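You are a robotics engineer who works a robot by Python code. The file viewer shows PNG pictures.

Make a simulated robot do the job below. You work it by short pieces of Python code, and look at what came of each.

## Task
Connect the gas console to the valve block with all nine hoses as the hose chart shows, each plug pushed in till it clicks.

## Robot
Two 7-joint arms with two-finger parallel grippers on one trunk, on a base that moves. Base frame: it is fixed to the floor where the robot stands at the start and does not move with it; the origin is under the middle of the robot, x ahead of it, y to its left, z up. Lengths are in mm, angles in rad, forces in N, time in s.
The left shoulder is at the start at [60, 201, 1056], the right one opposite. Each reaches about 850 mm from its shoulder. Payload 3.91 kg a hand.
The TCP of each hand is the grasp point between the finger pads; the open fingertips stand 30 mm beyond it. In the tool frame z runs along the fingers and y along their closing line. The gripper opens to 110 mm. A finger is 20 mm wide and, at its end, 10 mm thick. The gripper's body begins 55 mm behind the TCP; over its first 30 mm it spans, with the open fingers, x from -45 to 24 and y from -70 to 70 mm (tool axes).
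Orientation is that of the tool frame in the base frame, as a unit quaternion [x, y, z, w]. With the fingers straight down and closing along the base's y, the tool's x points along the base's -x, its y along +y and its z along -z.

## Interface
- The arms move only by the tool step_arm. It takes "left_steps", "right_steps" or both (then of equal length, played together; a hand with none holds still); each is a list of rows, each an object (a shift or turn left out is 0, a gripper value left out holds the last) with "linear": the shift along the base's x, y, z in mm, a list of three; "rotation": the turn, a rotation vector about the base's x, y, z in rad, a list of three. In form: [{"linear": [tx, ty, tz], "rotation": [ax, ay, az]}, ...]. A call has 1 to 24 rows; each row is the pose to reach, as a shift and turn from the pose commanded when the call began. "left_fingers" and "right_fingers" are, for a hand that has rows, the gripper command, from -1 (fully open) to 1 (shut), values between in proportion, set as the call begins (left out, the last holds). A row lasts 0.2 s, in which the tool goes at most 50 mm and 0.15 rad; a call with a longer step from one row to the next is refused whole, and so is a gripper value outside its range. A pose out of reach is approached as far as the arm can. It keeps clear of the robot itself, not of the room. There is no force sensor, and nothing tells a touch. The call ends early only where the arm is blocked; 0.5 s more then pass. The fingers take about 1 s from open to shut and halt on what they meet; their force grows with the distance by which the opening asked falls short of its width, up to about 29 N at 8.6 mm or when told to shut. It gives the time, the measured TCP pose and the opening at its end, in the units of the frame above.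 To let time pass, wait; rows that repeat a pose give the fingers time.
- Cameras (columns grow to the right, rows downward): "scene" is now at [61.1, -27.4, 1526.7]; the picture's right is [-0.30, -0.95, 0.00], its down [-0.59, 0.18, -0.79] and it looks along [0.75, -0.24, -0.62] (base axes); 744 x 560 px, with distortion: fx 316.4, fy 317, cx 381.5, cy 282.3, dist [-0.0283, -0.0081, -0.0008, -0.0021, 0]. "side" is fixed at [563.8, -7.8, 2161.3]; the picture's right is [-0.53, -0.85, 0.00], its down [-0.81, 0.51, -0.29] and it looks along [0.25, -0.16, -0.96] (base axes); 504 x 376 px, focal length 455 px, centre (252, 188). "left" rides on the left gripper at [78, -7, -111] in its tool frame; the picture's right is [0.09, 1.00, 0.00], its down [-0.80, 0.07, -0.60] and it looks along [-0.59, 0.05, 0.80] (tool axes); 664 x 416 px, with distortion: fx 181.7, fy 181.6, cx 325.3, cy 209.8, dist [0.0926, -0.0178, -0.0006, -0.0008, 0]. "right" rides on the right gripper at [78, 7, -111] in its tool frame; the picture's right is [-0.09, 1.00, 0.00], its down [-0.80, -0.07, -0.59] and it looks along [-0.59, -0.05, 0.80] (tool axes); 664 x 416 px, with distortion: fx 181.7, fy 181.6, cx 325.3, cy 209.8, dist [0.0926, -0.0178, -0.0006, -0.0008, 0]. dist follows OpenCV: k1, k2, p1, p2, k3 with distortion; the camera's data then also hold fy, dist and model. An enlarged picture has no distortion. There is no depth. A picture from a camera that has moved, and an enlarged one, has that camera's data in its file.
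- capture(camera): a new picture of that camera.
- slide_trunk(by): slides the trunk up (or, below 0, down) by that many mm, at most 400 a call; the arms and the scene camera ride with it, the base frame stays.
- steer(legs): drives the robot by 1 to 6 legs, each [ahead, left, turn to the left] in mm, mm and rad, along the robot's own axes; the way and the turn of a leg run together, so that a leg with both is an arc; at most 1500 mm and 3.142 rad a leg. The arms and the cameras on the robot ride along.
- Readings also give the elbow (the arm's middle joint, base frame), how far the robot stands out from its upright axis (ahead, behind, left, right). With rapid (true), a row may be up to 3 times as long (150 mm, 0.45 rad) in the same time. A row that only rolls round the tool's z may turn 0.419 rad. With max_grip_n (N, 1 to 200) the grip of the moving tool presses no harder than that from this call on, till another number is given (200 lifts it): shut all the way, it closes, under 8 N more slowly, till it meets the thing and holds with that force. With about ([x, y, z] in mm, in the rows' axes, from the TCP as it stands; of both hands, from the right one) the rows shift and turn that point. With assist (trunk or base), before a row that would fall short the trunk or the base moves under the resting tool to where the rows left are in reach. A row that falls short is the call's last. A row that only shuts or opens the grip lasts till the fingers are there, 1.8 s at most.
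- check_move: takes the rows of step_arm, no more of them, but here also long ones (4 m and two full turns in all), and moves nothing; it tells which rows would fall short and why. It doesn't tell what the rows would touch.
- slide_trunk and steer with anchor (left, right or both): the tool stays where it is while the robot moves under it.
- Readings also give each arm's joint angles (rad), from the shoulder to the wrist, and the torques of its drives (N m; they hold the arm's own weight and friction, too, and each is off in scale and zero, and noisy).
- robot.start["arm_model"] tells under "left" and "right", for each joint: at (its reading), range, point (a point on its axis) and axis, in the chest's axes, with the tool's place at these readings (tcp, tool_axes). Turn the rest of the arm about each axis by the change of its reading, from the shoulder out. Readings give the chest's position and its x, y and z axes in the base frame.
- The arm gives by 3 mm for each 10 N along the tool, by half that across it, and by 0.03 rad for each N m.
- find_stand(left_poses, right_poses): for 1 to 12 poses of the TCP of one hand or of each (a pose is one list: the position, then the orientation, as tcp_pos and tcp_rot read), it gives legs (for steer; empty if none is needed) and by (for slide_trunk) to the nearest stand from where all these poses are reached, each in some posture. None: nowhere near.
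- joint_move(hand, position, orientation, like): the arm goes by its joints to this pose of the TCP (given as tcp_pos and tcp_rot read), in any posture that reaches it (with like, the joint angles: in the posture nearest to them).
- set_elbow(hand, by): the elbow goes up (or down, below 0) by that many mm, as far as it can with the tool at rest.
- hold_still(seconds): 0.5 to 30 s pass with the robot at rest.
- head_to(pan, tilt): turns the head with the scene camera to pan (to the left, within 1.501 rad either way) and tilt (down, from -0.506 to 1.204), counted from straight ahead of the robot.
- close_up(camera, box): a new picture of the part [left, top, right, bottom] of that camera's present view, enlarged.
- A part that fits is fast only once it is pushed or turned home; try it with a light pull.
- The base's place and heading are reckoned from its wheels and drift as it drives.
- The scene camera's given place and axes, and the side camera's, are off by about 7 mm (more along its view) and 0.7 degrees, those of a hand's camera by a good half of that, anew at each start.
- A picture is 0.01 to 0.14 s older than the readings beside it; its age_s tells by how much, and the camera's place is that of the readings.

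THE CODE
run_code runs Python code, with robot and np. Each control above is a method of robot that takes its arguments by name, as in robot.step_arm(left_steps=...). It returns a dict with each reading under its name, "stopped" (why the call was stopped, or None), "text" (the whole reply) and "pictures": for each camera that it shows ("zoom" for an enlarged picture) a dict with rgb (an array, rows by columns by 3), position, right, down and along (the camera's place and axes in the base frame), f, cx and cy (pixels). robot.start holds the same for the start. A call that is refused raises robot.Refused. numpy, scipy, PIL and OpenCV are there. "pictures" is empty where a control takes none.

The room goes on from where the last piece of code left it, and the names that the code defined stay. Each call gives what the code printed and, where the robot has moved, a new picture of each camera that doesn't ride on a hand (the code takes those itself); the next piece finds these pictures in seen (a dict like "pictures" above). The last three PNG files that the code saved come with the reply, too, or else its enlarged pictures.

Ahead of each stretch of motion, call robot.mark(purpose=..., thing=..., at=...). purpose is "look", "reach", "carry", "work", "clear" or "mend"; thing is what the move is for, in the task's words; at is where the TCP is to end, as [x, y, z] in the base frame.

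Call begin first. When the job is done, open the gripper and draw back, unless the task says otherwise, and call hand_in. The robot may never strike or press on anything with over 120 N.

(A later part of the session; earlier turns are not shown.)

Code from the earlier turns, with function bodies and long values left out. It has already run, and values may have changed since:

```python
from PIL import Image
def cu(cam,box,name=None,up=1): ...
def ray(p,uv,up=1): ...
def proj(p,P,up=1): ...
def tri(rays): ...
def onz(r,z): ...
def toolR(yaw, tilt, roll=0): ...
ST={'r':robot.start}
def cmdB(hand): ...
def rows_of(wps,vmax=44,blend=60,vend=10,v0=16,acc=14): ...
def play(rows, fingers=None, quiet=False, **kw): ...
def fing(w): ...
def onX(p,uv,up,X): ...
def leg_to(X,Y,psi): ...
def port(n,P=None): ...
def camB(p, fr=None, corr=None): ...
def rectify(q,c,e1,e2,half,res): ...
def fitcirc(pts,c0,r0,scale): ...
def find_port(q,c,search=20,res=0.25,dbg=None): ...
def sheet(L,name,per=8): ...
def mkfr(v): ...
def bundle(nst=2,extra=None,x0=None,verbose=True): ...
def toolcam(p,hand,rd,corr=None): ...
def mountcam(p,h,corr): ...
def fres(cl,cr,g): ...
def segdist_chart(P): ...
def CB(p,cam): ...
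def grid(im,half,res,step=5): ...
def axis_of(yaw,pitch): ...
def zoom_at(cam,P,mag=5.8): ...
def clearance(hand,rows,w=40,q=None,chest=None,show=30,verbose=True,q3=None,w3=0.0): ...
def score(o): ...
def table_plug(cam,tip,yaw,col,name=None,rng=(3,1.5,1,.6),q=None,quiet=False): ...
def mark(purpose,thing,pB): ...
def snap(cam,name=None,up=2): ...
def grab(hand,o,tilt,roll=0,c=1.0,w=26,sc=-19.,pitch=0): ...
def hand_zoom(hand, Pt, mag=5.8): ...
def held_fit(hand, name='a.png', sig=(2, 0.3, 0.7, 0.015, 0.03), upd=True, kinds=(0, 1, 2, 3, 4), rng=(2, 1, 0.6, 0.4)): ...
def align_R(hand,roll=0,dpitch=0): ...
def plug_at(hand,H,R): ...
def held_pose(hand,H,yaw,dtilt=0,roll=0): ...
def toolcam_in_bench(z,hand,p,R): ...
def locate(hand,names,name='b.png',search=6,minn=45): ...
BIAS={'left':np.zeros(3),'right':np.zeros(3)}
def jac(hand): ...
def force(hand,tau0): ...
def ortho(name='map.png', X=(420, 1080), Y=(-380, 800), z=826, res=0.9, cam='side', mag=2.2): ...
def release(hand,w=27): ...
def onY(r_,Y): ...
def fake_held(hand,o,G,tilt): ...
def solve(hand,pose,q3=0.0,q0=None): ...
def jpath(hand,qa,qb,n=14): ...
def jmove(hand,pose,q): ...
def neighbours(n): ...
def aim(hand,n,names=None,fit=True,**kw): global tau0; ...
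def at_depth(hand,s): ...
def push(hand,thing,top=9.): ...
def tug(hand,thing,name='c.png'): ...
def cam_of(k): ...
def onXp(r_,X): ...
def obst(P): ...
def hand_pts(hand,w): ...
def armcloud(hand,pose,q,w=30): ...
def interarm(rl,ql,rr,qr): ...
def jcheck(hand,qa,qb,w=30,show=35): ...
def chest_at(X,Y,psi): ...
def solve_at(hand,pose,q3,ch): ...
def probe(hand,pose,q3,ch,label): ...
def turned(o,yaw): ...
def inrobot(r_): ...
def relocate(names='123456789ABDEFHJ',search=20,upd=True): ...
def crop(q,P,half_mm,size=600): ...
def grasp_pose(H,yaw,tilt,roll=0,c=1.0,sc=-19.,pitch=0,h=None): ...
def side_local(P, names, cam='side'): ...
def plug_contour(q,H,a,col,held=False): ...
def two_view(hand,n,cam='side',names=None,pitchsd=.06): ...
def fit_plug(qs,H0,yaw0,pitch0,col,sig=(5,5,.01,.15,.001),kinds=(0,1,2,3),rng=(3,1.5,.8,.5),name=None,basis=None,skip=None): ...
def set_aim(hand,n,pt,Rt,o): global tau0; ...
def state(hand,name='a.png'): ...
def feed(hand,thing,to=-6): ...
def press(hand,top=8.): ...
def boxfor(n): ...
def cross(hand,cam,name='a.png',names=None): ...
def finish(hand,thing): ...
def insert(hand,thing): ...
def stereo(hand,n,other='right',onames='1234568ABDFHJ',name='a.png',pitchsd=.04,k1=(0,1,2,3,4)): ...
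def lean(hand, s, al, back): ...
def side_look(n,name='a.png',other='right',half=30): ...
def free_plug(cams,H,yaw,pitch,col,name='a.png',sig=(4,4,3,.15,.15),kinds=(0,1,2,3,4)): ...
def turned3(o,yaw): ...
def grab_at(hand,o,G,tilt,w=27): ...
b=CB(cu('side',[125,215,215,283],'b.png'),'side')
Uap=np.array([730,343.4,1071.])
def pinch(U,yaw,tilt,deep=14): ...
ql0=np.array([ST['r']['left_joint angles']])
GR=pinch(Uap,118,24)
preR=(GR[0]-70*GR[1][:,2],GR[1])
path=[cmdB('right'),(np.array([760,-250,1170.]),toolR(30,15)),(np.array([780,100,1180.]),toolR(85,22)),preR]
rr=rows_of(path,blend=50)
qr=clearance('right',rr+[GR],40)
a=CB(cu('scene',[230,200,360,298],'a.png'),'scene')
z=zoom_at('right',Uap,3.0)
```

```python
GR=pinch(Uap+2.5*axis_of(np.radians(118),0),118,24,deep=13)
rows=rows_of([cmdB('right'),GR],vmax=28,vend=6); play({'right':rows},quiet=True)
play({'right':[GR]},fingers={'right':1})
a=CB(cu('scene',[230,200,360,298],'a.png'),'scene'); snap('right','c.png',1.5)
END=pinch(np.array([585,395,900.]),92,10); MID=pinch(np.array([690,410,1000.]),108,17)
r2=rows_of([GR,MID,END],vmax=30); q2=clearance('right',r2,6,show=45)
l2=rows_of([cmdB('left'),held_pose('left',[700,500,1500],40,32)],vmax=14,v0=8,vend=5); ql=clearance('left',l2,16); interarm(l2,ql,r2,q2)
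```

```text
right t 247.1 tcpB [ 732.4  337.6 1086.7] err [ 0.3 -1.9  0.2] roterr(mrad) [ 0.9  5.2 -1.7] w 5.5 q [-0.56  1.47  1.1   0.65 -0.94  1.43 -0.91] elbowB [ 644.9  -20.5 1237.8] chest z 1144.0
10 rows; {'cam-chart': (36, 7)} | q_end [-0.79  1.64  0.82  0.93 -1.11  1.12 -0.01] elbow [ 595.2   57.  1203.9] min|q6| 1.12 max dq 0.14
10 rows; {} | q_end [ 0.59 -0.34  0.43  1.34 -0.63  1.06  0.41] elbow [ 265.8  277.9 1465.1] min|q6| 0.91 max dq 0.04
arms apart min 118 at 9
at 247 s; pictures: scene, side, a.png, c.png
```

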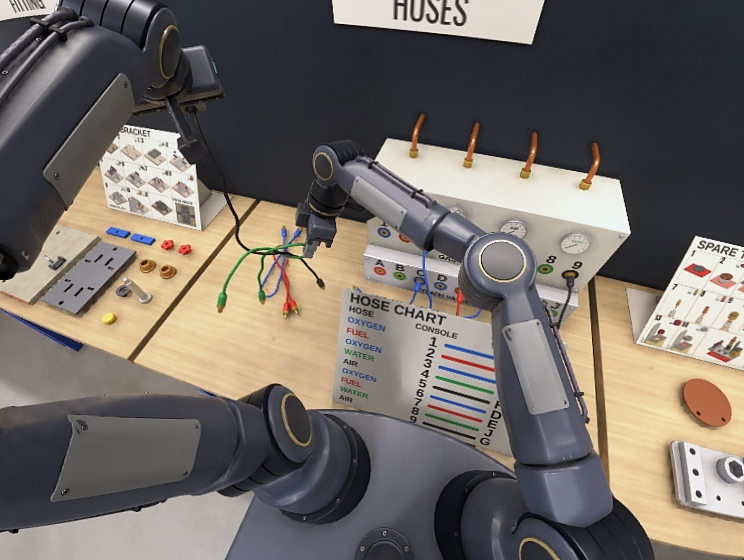

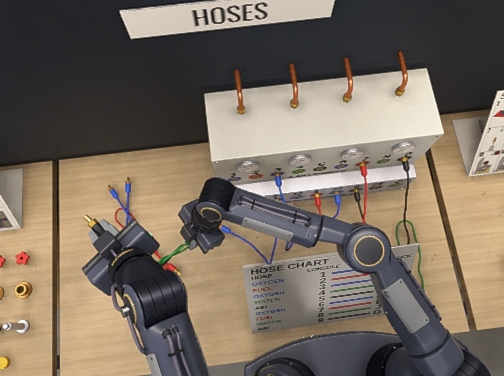

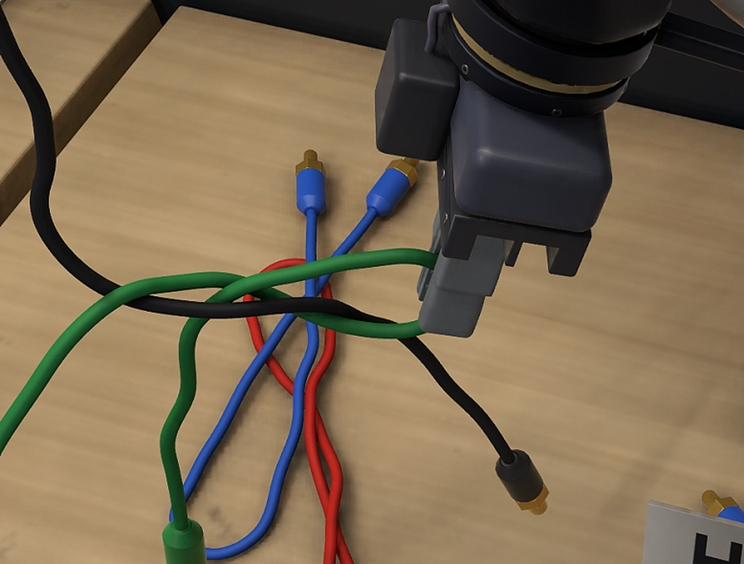

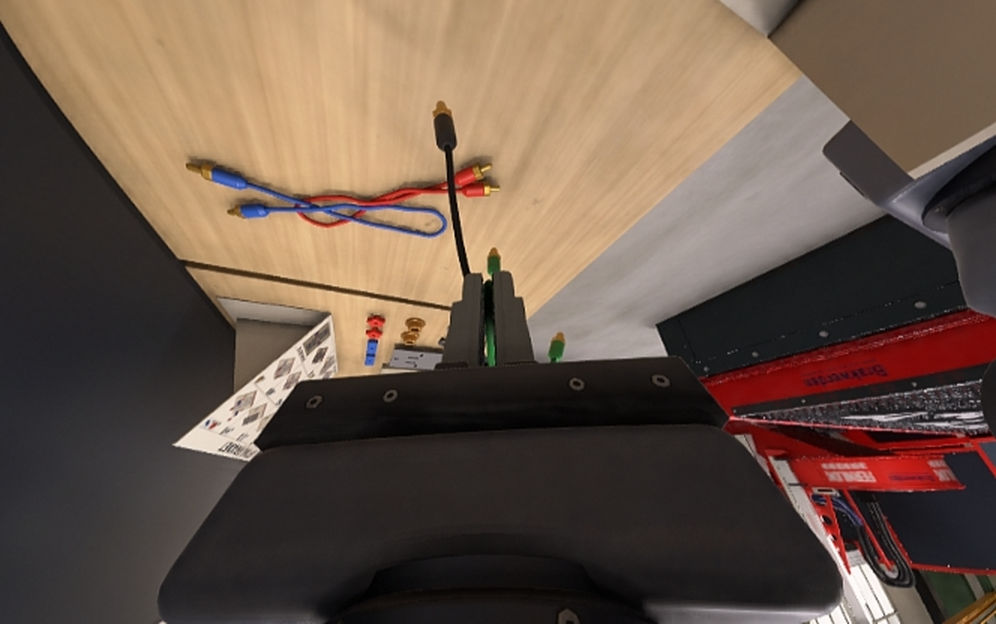

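```python
MID=pinch(np.array([685,395,1005.]),108,17)
r2=rows_of([GR,MID],vmax=20,v0=10,vend=6,acc=7); q2=clearance('right',r2,6,show=40)
l2=rows_of([cmdB('left'),held_pose('left',[705,520,1480],40,32)],vmax=20,v0=10,vend=6,acc=7); ql=clearance('left',l2,16); interarm(l2,ql,r2,q2)
mark('mend','draw the black hose out of the green one',l2[-1][0])
play({'left':l2,'right':r2})
a=CB(cu('scene',[190,200,370,336],'a.png'),'scene'); held_fit('left','b.png',sig=(2,.3,.7,.015,.05))
```

```text
7 rows; {} | q_end [-0.72  1.59  0.99  0.6  -1.01  1.33 -0.64] elbow [ 611.    36.1 1215.9] min|q6| 1.33 max dq 0.06
8 rows; {} | q_end [ 0.59 -0.33  0.35  1.39 -0.61  0.97  0.39] elbow [ 267.2  279.7 1465.3] min|q6| 0.90 max dq 0.04
arms apart min 145 at 0
left t 249.3 tcpB [ 673.9  496.4 1481.3] err [ 0.2  2.6 -0.7] roterr(mrad) [2.4 2.3 2.4] w 15.6 q [ 0.58 -0.34  0.35  1.4  -0.61  0.97  0.39] elbowB [ 266.8  279.  1463.4] chest z 1144.0
right t 249.3 tcpB [ 685.9  390.6 1020. ] err [-0.5  0.1 -0.3] roterr(mrad) [ 2.8  2.1 -0.3] w 5.5 q [-0.72  1.57  0.97  0.64 -0.99  1.32 -0.63] elbowB [ 613.7   32.4 1218.6] chest z 1144.0
held: dH [ 2.6 -0.5  0.7] dtip [ 2.6 -0.5  0.7] yaw 0.2 pitch 0.1 [{0: (12, -0.03), 1: (6, 0.09), 2: (19, -0.0), 3: (12, -0.01), 4: (9, 0.04)}]
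at 251 s; pictures: scene, side, a.png, b.png
```

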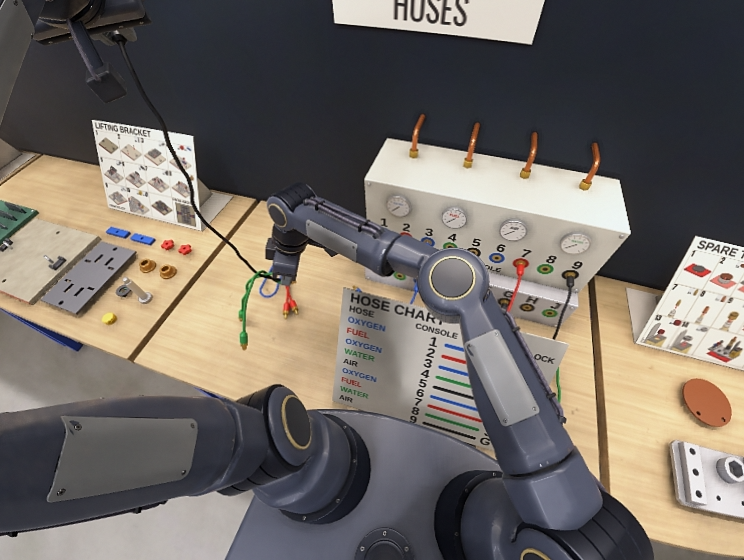

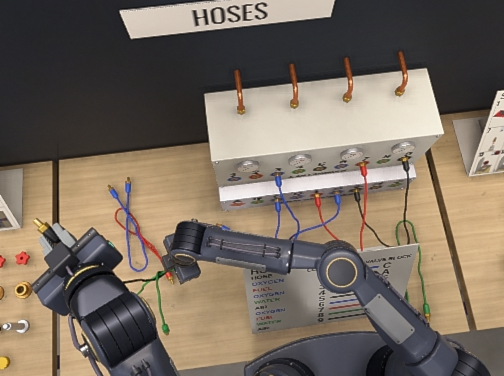

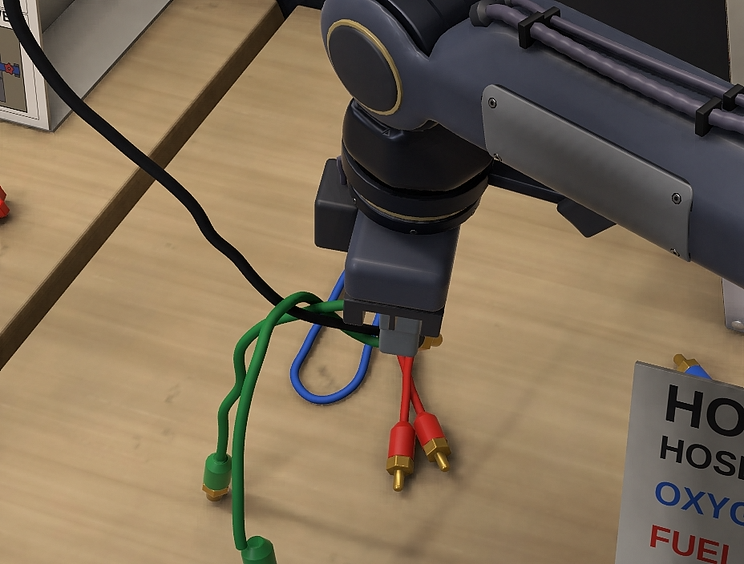

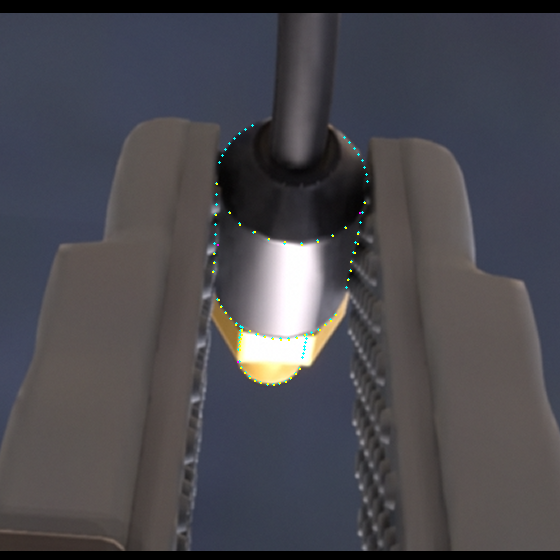

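```python
snap('right','c.png',1.5)
MID2=pinch(np.array([650,395,945.]),100,14)
r2=rows_of([cmdB('right'),MID2],vmax=14,v0=8,vend=6,acc=5); q2=clearance('right',r2,6,show=40)
l2=rows_of([cmdB('left'),held_pose('left',[700,530,1520],40,32)],vmax=8,v0=6,vend=5,acc=3); ql=clearance('left',l2,16)
play({'left':l2,'right':r2})
a=CB(cu('scene',[170,220,370,371],'a.png'),'scene'); held_fit('left',None,sig=(2,.3,.7,.015,.05)); snap('right','b.png',1.5)
```

```text
7 rows; {'cam-chart': (29, 6)} | q_end [-0.72  1.61  0.88  0.79 -1.05  1.18 -0.35] elbow [ 611.6   38.  1208.1] min|q6| 1.18 max dq 0.05
6 rows; {} | q_end [ 0.58 -0.27  0.37  1.2  -0.61  1.1   0.32] elbow [ 281.6  292.5 1466.7] min|q6| 0.99 max dq 0.04
left t 256.4 tcpB [ 669.1  503.5 1522.2] err [ 0.3 -0.1  0.3] roterr(mrad) [2.4 2.3 2.4] w 15.6 q [ 0.58 -0.28  0.37  1.21 -0.61  1.1   0.32] elbowB [ 283.4  292.  1466.6] chest z 1143.6
right t 256.4 tcpB [650.4 391.3 959.6] err [-0.3  0.2 -0.9] roterr(mrad) [-1.9  1.2  3.9] w 5.5 q [-0.71  1.61  0.89  0.81 -1.06  1.19 -0.34] elbowB [ 614.6   33.2 1208.7] chest z 1143.6
held: dH [ 3.1 -0.5  0.4] dtip [ 3.1 -0.4  0.5] yaw 0.2 pitch 0.2 [{0: (11, 0.0), 1: (5, 0.11), 2: (19, -0.01), 3: (11, 0.01), 4: (8, 0.03)}]
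at 260 s; pictures: scene, side, c.png, a.png, b.png
```

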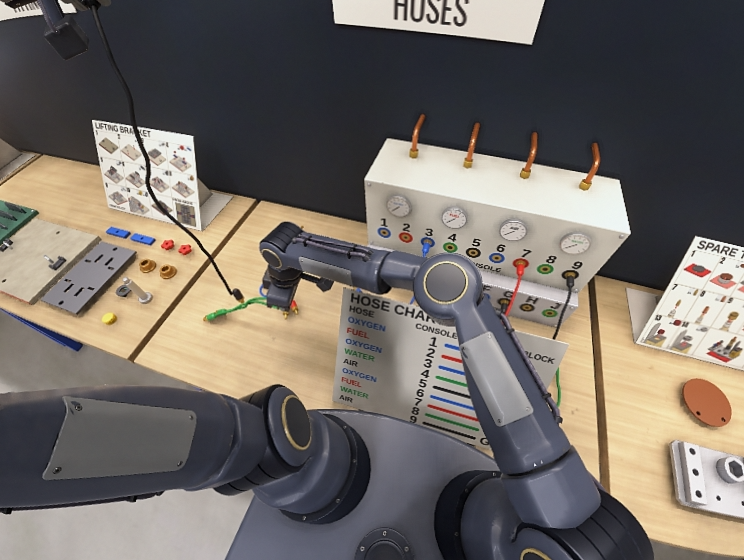

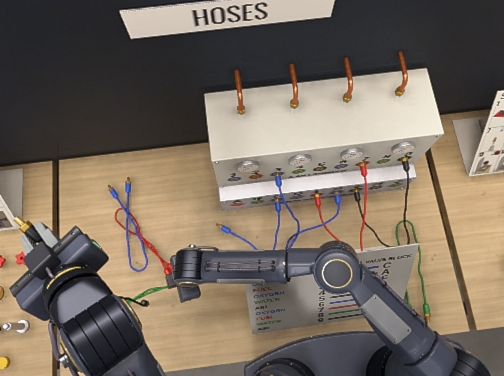

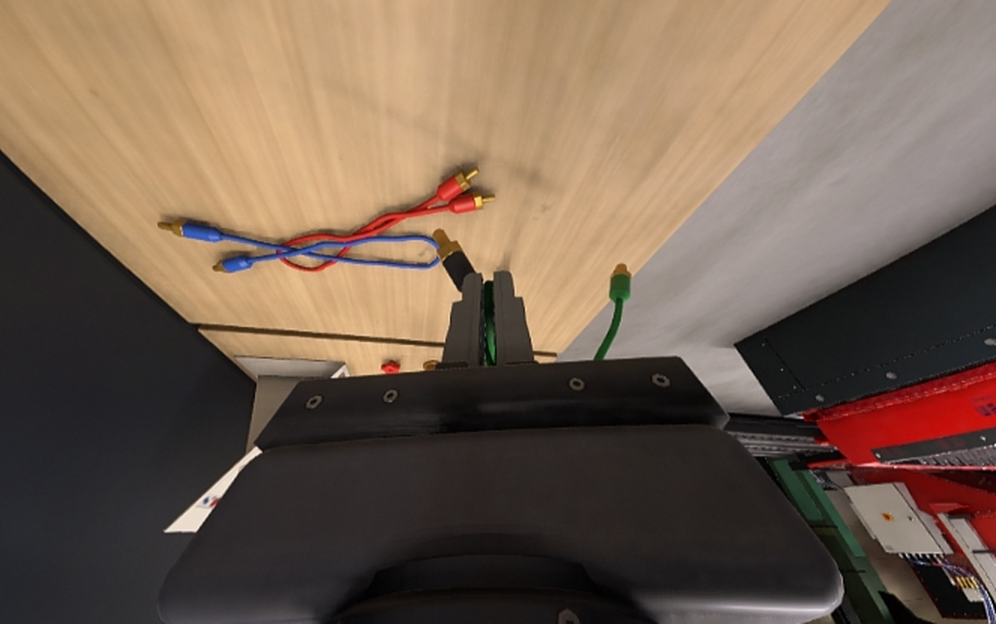

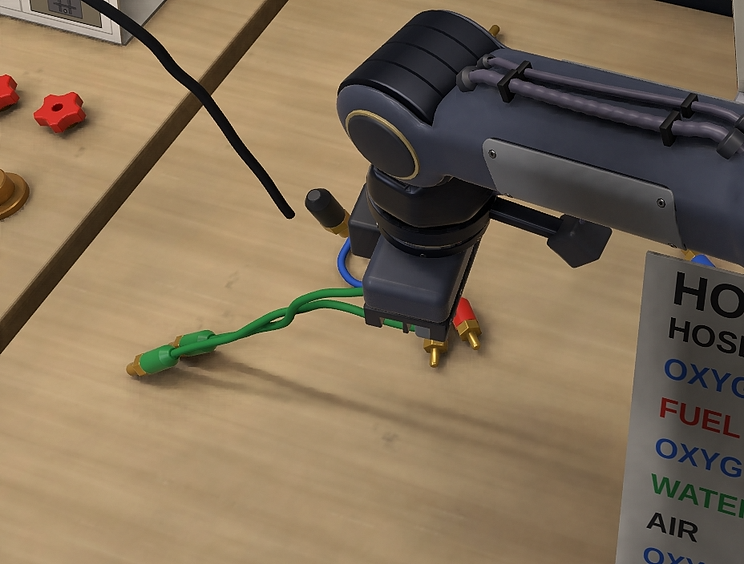

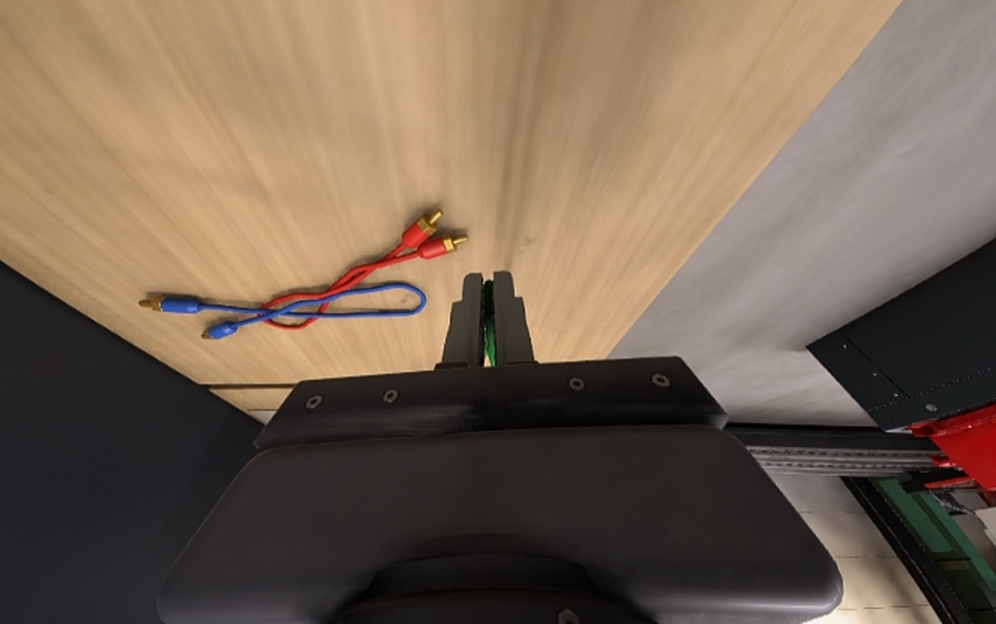

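```python
END=pinch(np.array([585,385,895.]),92,9)
r2=rows_of([cmdB('right'),END],vmax=28,vend=6); q2=clearance('right',r2,6,show=40)
VANT=(np.array([740,-400,1090.]),toolR(15,15,0))
path=[END,(END[0]+[20,-5,70],toolR(92,8)),(np.array([700,370,1090.]),toolR(92,10)),(np.array([780,150,1150.]),toolR(75,15)),(np.array([770,-250,1150.]),toolR(30,15)),VANT]
r3=rows_of(path,blend=50); q3=clearance('right',r3,30,q=q2[-1],show=35); interarm([cmdB('left')],np.array([ST['r']['left_joint angles']]),r3,q3)
```

```text
5 rows; {'cam-chart': (27, 0), 'fore-chart': (39, 1)} | q_end [-0.78  1.63  0.8   0.98 -1.11  1.11  0.01] elbow [ 599.9   53.3 1207.2] min|q6| 1.11 max dq 0.10
26 rows; {} | q_end [ 1.24  0.37  0.97  1.69 -0.59  0.96 -0.38] elbow [ 398.5 -392.2 1400.1] min|q6| 0.96 max dq 0.16
arms apart min 121 at 0
at 260 s; pictures: none, as the robot has not moved
```

```python
mark('mend','set the green hose down',END[0])
play({'right':r2},quiet=True)
mark('clear','green hose',VANT[0])
play({'right':[END]},fingers={'right':fing(30)},quiet=True)
play({'right':r3})
a=CB(cu('scene',[170,220,370,371],'a.png'),'scene')
```

```text
right t 269.9 tcpB [ 740.3 -400.2 1088.5] err [ 0.3 -0.2 -1.5] roterr(mrad) [1.2 0.6 0.1] w 30.1 q [ 1.28  0.39  1.02  1.69 -0.61  0.97 -0.36] elbowB [ 396.7 -398.8 1396.6] chest z 1144.7
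at 270 s; pictures: scene, side, a.png
```

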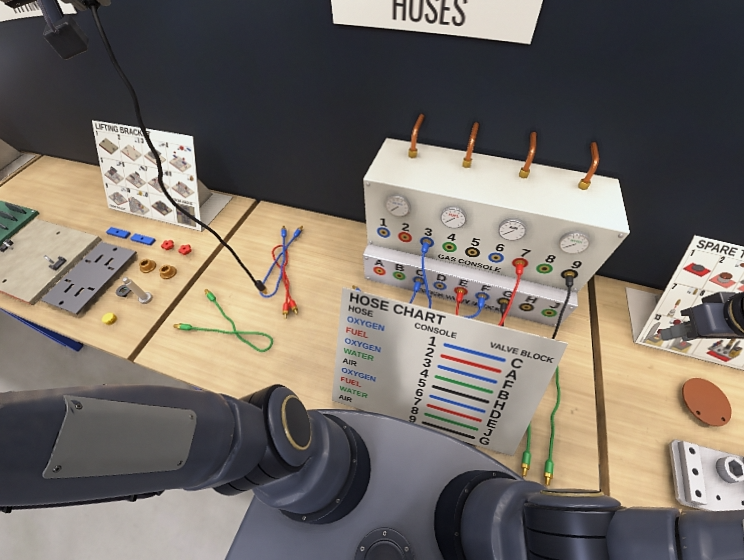

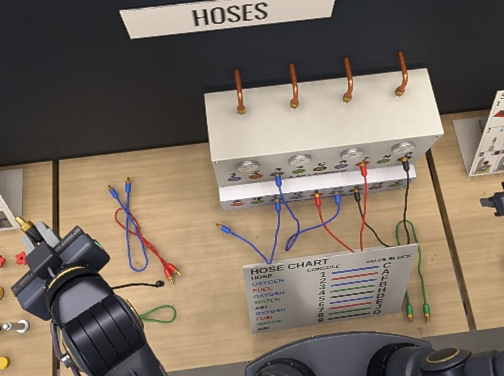

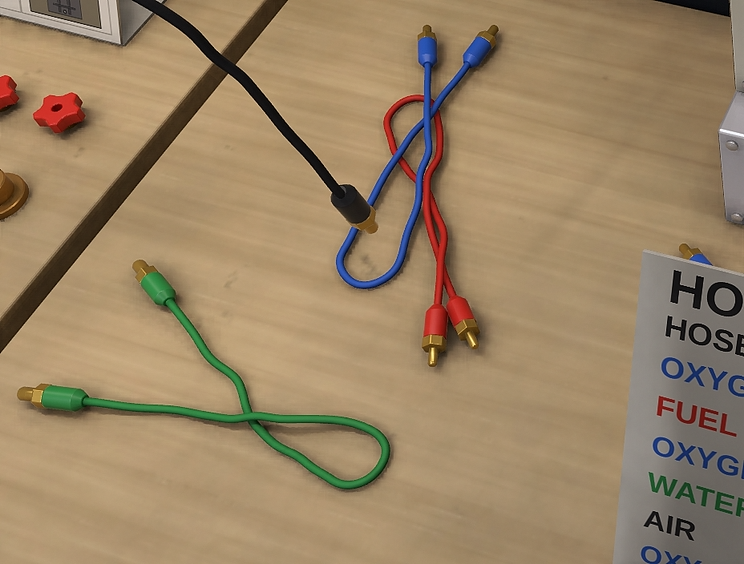

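```python
print(tri([ray(CB(seen['scene'],'scene'),(260,285)),ray(CB(seen['side'],'side'),(161,284))]))
path=[cmdB('left'),held_pose('left',[860,280,1497],12,38),held_pose('left',[878,-125,1487],0,42,-8)]
rows=rows_of(path,vmax=42,v0=7,vend=7,acc=7,blend=120); qs=clearance('left',rows,17); print(qs[::4].round(2))
interarm(rows,qs,[cmdB('right')],np.array([ST['r']['right_joint angles']]))
```

```text
(array([ 646.6,  437.2, 1010.5]), [0.8155238924537034, 0.8155238924536568])
21 rows; {} | q_end [-0.72  0.84  0.82  0.77 -1.78  1.39  1.15] elbow [ 548.5  147.  1413.3] min|q6| 1.00 max dq 0.13
[[ 0.6 -0.3  0.4  1.2 -0.6  1.1  0.3]
 [ 0.5 -0.2  0.6  1.3 -0.7  1.   0.4]
 [ 0.4  0.   0.9  1.3 -1.   1.   0.7]
 [-0.1  0.3  0.9  1.3 -1.5  1.3  1.1]
 [-0.6  0.7  0.9  1.  -1.7  1.4  1.2]
 [-0.7  0.8  0.8  0.8 -1.8  1.4  1.1]]
arms apart min 237 at 20
at 270 s; pictures: none, as the robot has not moved
```

```python
path=[cmdB('left'),held_pose('left',[845,280,1565],12,45),held_pose('left',[868,-135,1565],-5,52,-5)]
rows=rows_of(path,vmax=42,v0=7,vend=7,acc=7,blend=120); qs=clearance('left',rows,17); print(qs[::4].round(2))
if qs[:,3].min()>0.45 and np.abs(qs[:,5]).min()>0.5:
    mark('carry','black hose to port 5',port('5')-[52,0,-25]); play({'left':rows})
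    snap('right','b.png',1.5)
```

```text
21 rows; {} | q_end [-0.79  0.85  0.86  0.62 -1.92  1.3   0.98] elbow [ 537.3  132.2 1416.2] min|q6| 1.01 max dq 0.16
[[ 0.6 -0.3  0.4  1.2 -0.6  1.1  0.3]
 [ 0.5 -0.2  0.6  1.2 -0.7  1.   0.4]
 [ 0.4  0.   1.   1.2 -1.1  1.1  0.7]
 [-0.2  0.4  1.   1.1 -1.6  1.3  1. ]
 [-0.6  0.7  0.9  0.9 -1.8  1.4  1. ]
 [-0.8  0.8  0.9  0.6 -1.9  1.3  1. ]]
left t 276.1 tcpB [ 829.6 -133.4 1552. ] err [ 1.1 -0.7 -0.6] roterr(mrad) [ 0.7 -3.8 -2.7] w 15.6 q [-0.77  0.86  0.95  0.64 -1.99  1.32  0.98] elbowB [ 543.8  137.  1414.5] chest z 1144.8
at 277 s; pictures: scene, side, b.png
```

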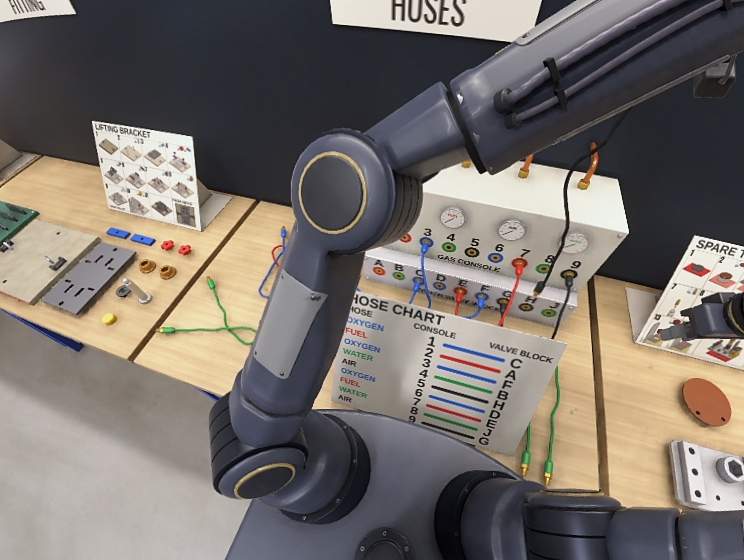

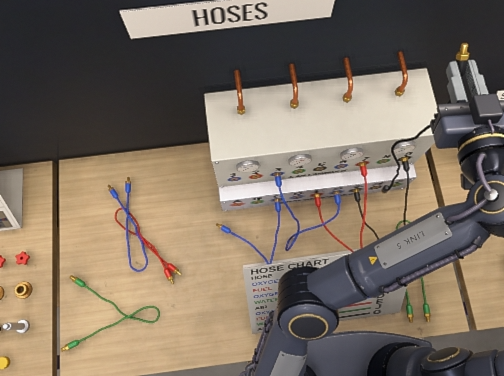

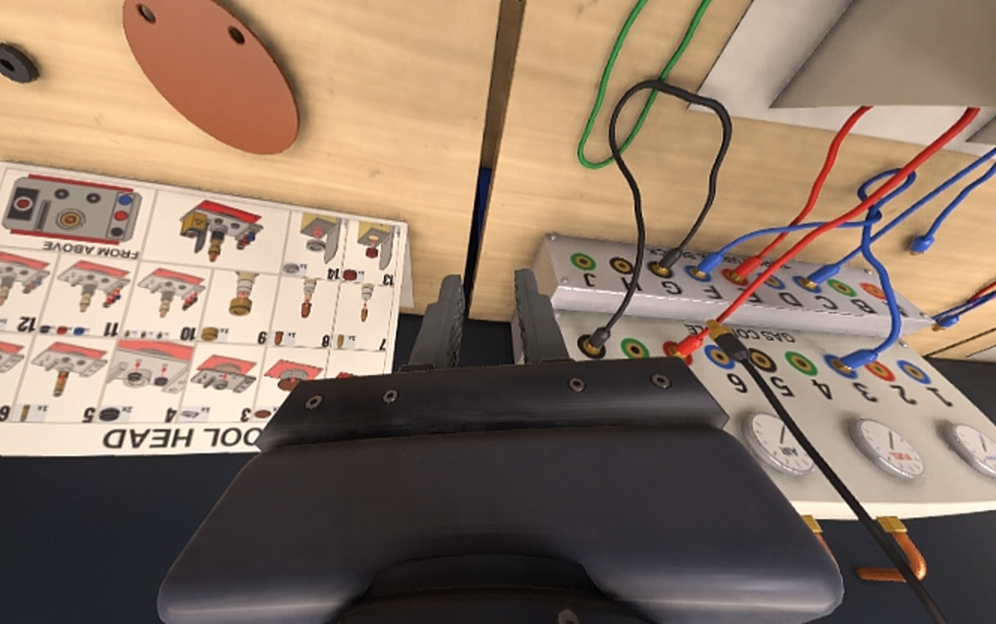

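```python
for i in range(2):
    a=CB(cu('scene',[495,245,595,320],'a.png'),'scene'); b=CB(cu('side',[345,150,435,218],'b.png'),'side')
```

```text
at 282 s; pictures: a.png, b.png
```

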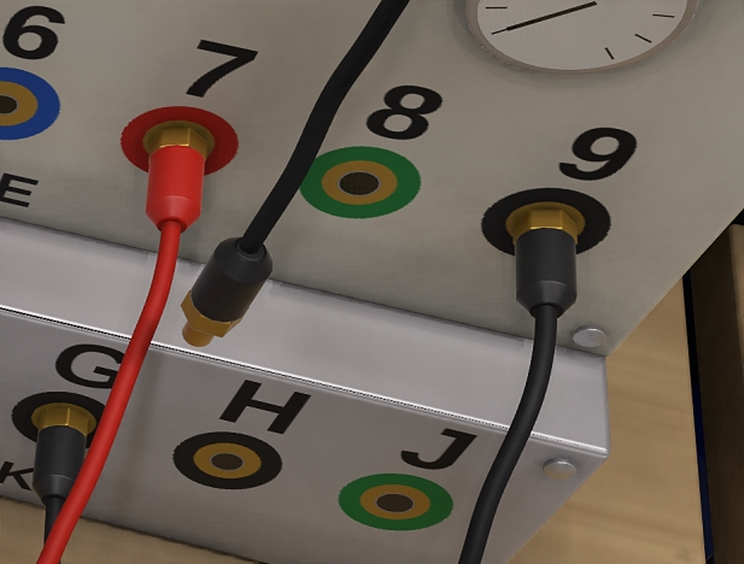

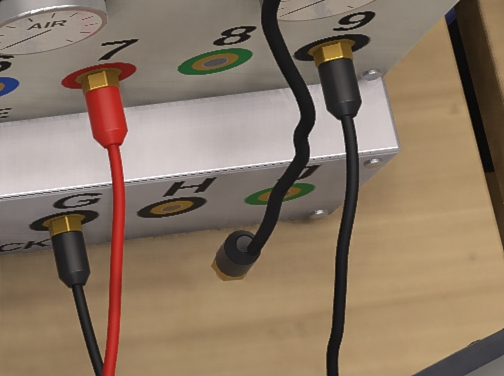

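```python
print('rear',tri([ray(a,(247,246)),ray(b,(243,243))]),'tip',tri([ray(a,(196,338)),ray(b,(226,268))]))
a2=CB(cu('scene',[500,80,744,300],'a.png'),'scene'); b2=CB(cu('side',[350,80,480,200],'b.png'),'side')
```

```text
rear (array([ 782.8, -128.3, 1089.8]), [12.497276118268717, 12.497276118268827]) tip (array([ 782.2, -131.1, 1047.1]), [14.079156563197488, 14.079156563197452])
at 286 s; pictures: a.png, b.png
```

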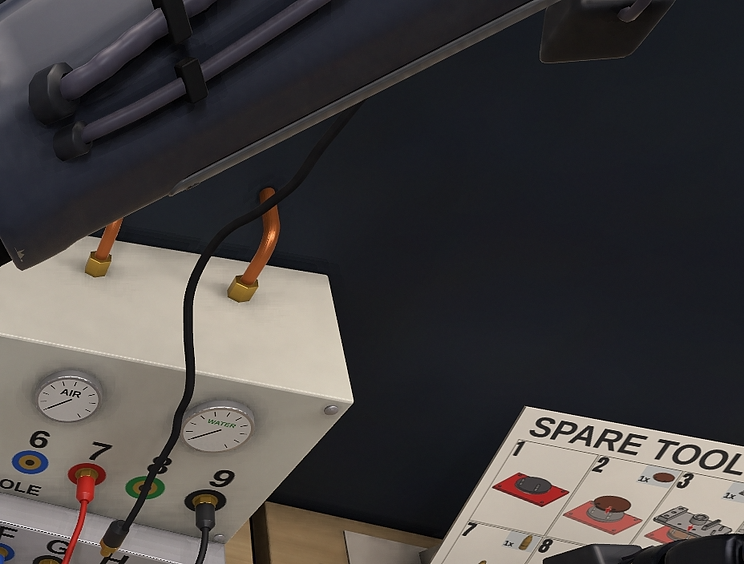

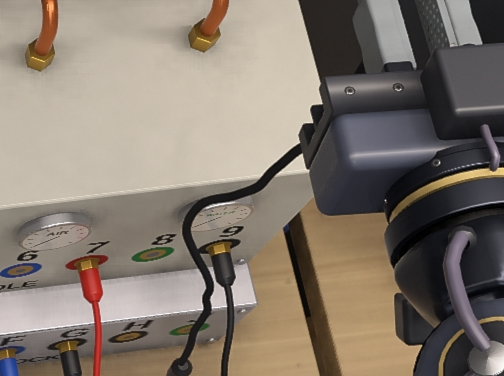

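```python
path=[cmdB('left'),held_pose('left',[876,-172,1500],-4,44,-5),held_pose('left',[886,-165,1330],-2,26,-3),held_pose('left',[886,-140,1250],0,16,0)]
rows=rows_of(path,vmax=28,v0=6,vend=7,acc=5,blend=50); qs=clearance('left',rows,17); print(qs[:,3].min())
interarm(rows,qs,[cmdB('right')],np.array([ST['r']['right_joint angles']]))
if qs[:,3].min()>0.4:
    play({'left':rows}); snap('right','b.png',1.5)
```

```text
15 rows; {} | q_end [-0.48  1.06  1.03  1.01 -1.68  1.54  1.23] elbow [ 620.9  153.5 1345.8] min|q6| 1.33 max dq 0.07
0.598009451482694
arms apart min 179 at 10
left t 291.1 tcpB [ 846.6 -140.2 1262.6] err [-0.1 -0.1 -0.6] roterr(mrad) [ 2.5  2.5 -1.9] w 15.6 q [-0.47  1.06  1.05  1.02 -1.69  1.55  1.23] elbowB [ 623.2  157.8 1343.2] chest z 1143.9
at 291 s; pictures: scene, side, b.png
```

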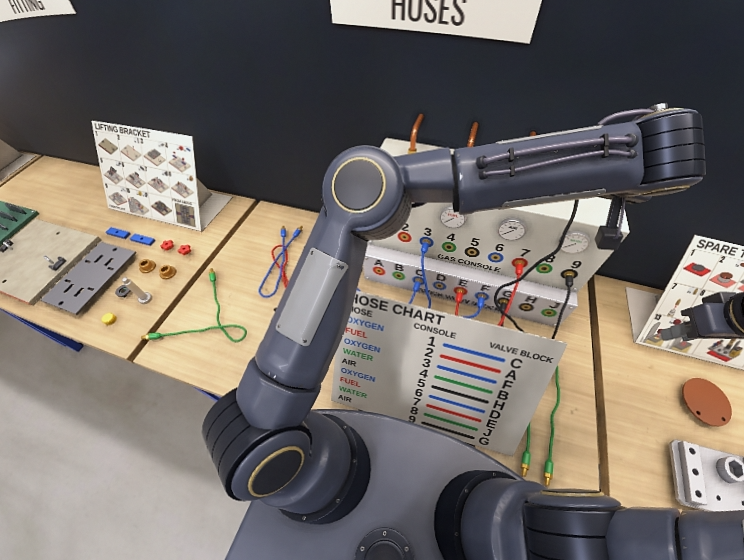

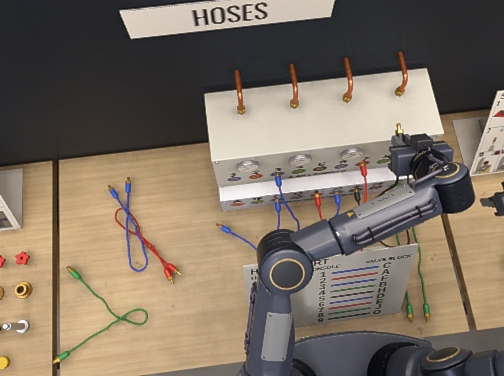

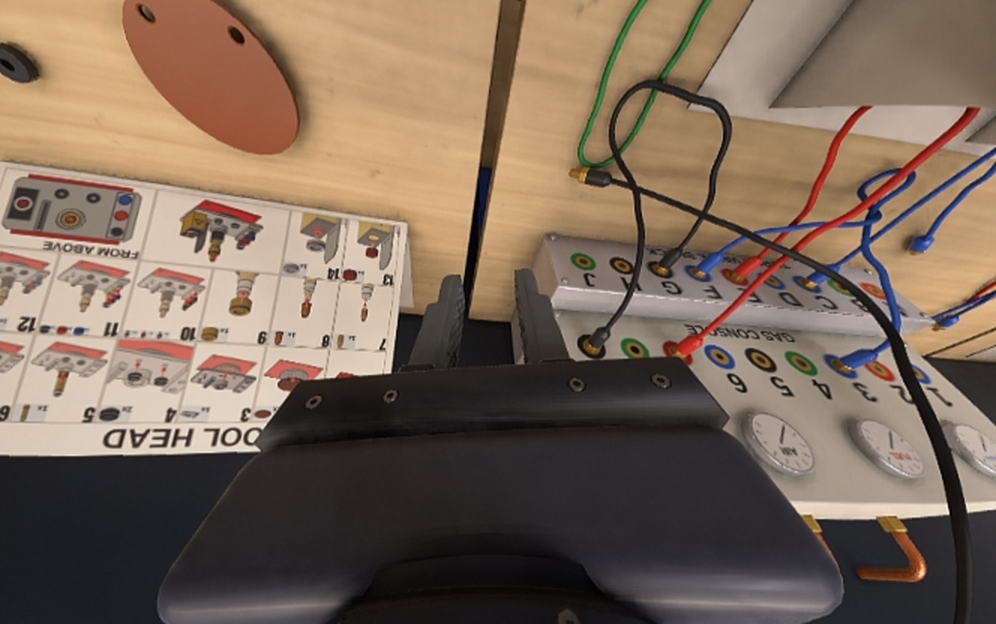

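```python
BIAS['left']=np.array([-1.5,.3,1.2])
Ra=align_R('left',0); pre=plug_at('left',port('5')-[24,0,0]-BIAS['left'],Ra)
path=[cmdB('left'),held_pose('left',[872,10,1190],0,6),held_pose('left',[862,25,1075],0,-2),plug_at('left',[866,5,1010],Ra),pre]
rows=rows_of(path,vmax=32,v0=12,vend=6,acc=9,blend=40); qs=clearance('left',rows,17)
play({'left':rows}); snap('right','b.png',1.5)
ortho('map.png',X=(620,1000),Y=(-380,200),res=0.55,mag=4)
```

```text
14 rows; {'cam-chart': (27, 11)} | q_end [ 0.07  1.17  1.    1.6  -1.71  1.28  1.44] elbow [ 671.1  290.3 1259.7] min|q6| 1.28 max dq 0.10
left t 294.3 tcpB [ 842.5   -5.  1016.7] err [-0.9  1.3 -0. ] roterr(mrad) [ 3.1  4.4 -5.9] w 15.6 q [ 0.07  1.16  0.99  1.6  -1.7   1.27  1.43] elbowB [ 667.5  291.7 1265.5] chest z 1143.8
at 295 s; pictures: scene, side, b.png, map.png
```

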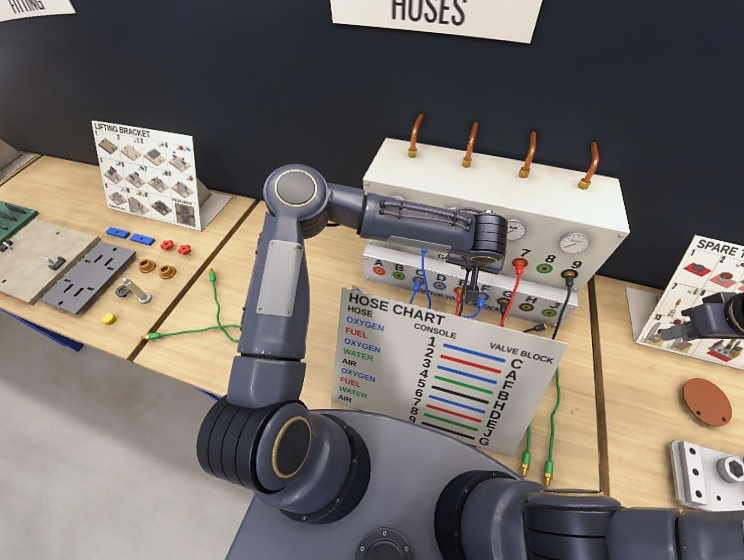

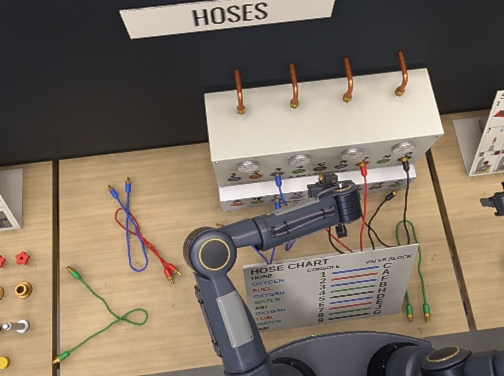

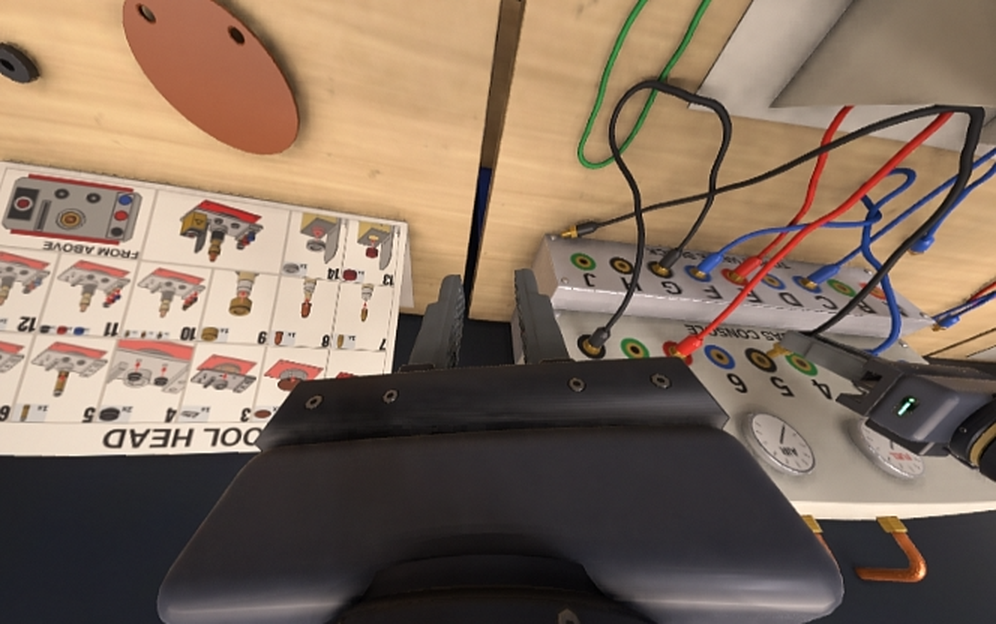

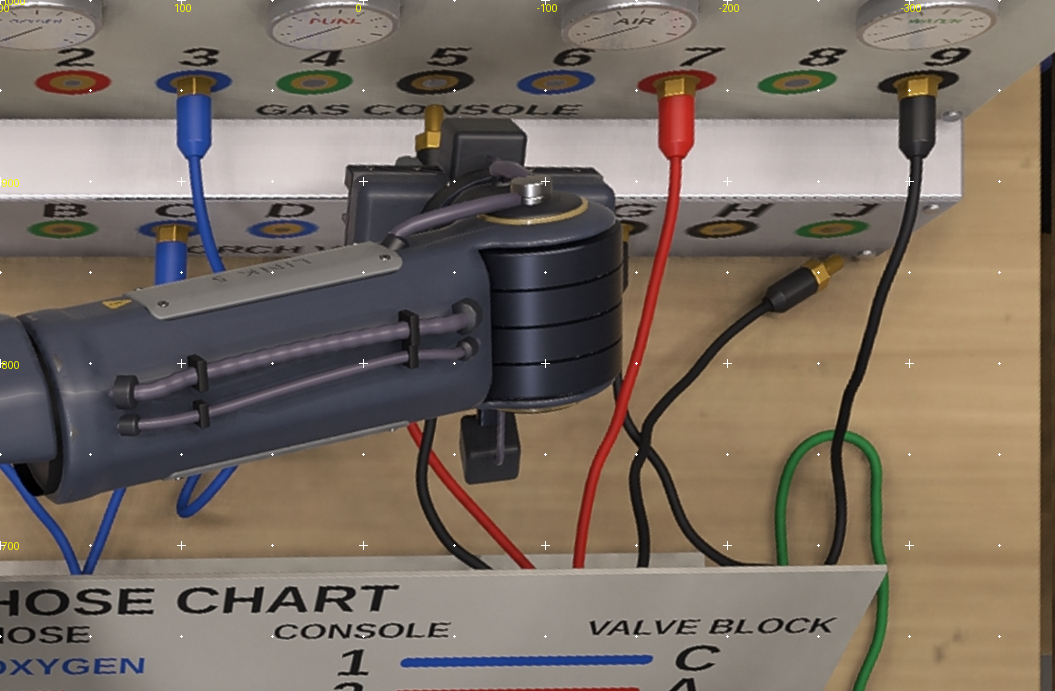

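```python
path=[cmdB('left'),held_pose('left',[858,30,1030],5,-8),held_pose('left',[850,110,1045],12,-12)]
rows=rows_of(path,vmax=28,v0=12,vend=7,acc=9,blend=40); qs=clearance('left',rows,17)
mark('mend','draw the black tail out from under hose 9',rows[-1][0])
play({'left':rows}); snap('right','b.png',1.5)
ortho('map.png',X=(620,1000),Y=(-380,200),res=0.55,mag=4)
```

```text
7 rows; {} | q_end [ 0.3   0.97  1.14  1.63 -1.38  1.43  1.34] elbow [ 625.8  369.6 1295.9] min|q6| 1.29 max dq 0.08
left t 297.1 tcpB [ 820.2  102.8 1075.3] err [-1.9 -1.2  0.2] roterr(mrad) [ 0.2  0.7 -2.7] w 15.6 q [ 0.3   0.96  1.14  1.63 -1.37  1.42  1.34] elbowB [ 622.4  370.4 1300.6] chest z 1143.0
at 297 s; pictures: scene, side, b.png, map.png
```

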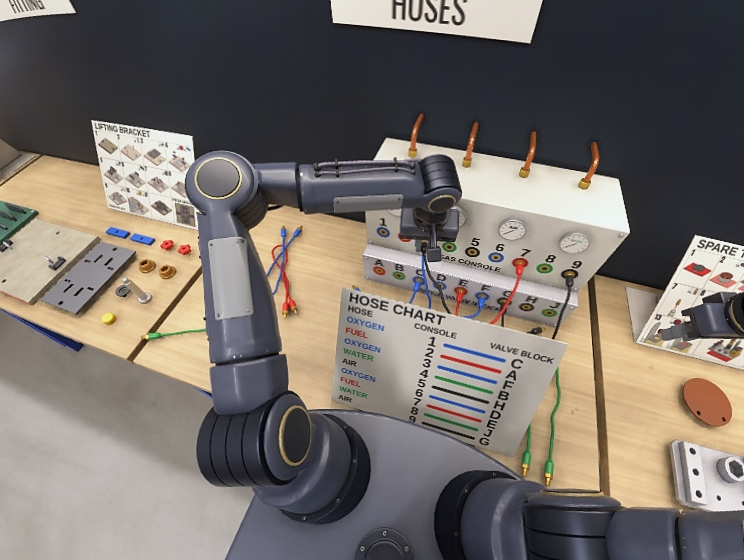

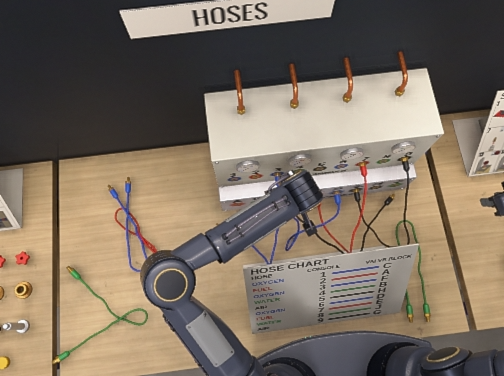

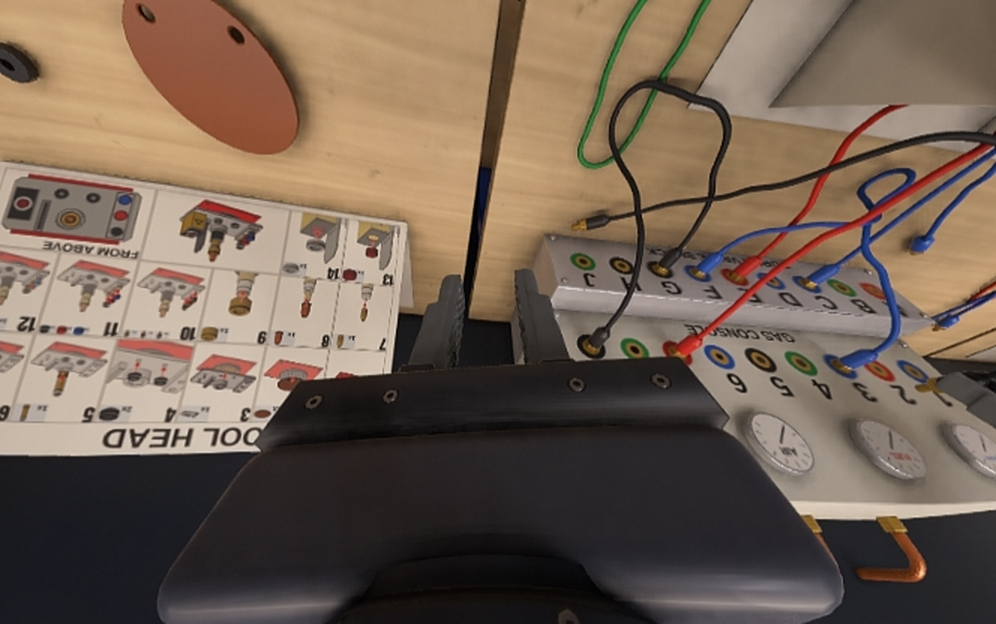

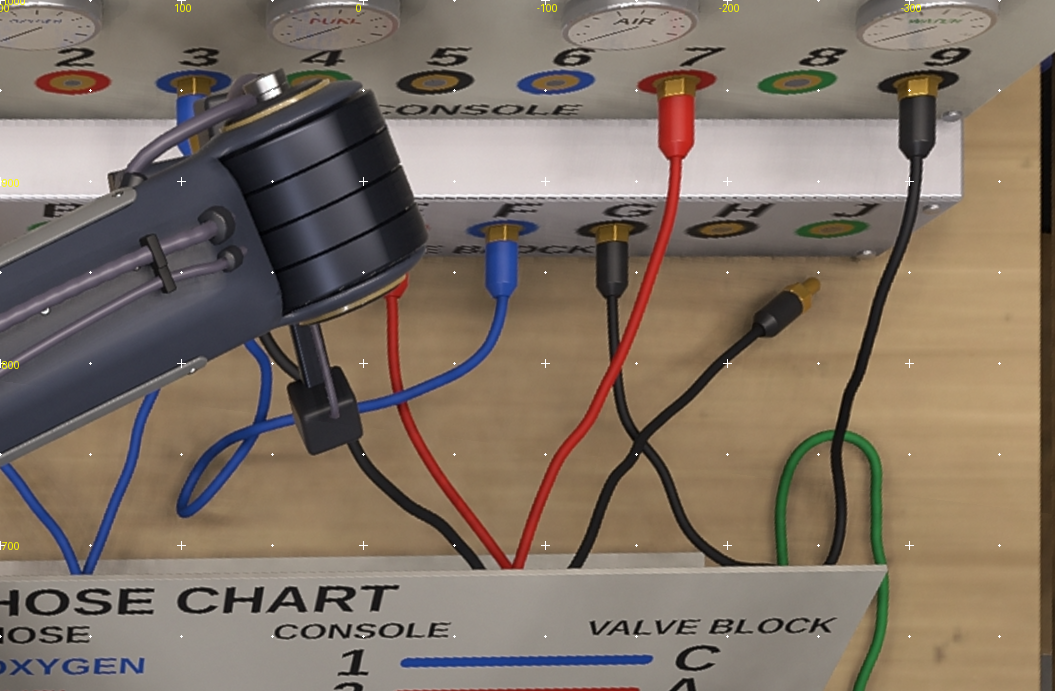

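```python
path=[cmdB('left'),held_pose('left',[838,195,1100],20,-8)]
rows=rows_of(path,vmax=26,v0=12,vend=7,acc=9,blend=40); qs=clearance('left',rows,17)
mark('mend','draw the black tail out from under hose 9',rows[-1][0])
play({'left':rows}); snap('right','b.png',1.5)
ortho('map.png',X=(620,1000),Y=(-380,200),res=0.55,mag=4)
```

```text
6 rows; {} | q_end [ 0.5   0.76  1.23  1.7  -1.31  1.44  1.33] elbow [ 562.7  414.4 1335.3] min|q6| 1.42 max dq 0.05
left t 298.8 tcpB [ 808.2  184.  1127.5] err [-1.1 -0.5 -0.6] roterr(mrad) [ 0.2  3.3 -0.7] w 15.6 q [ 0.5   0.76  1.24  1.71 -1.31  1.44  1.34] elbowB [ 562.6  418.1 1335.7] chest z 1143.3
at 299 s; pictures: scene, side, b.png, map.png
```

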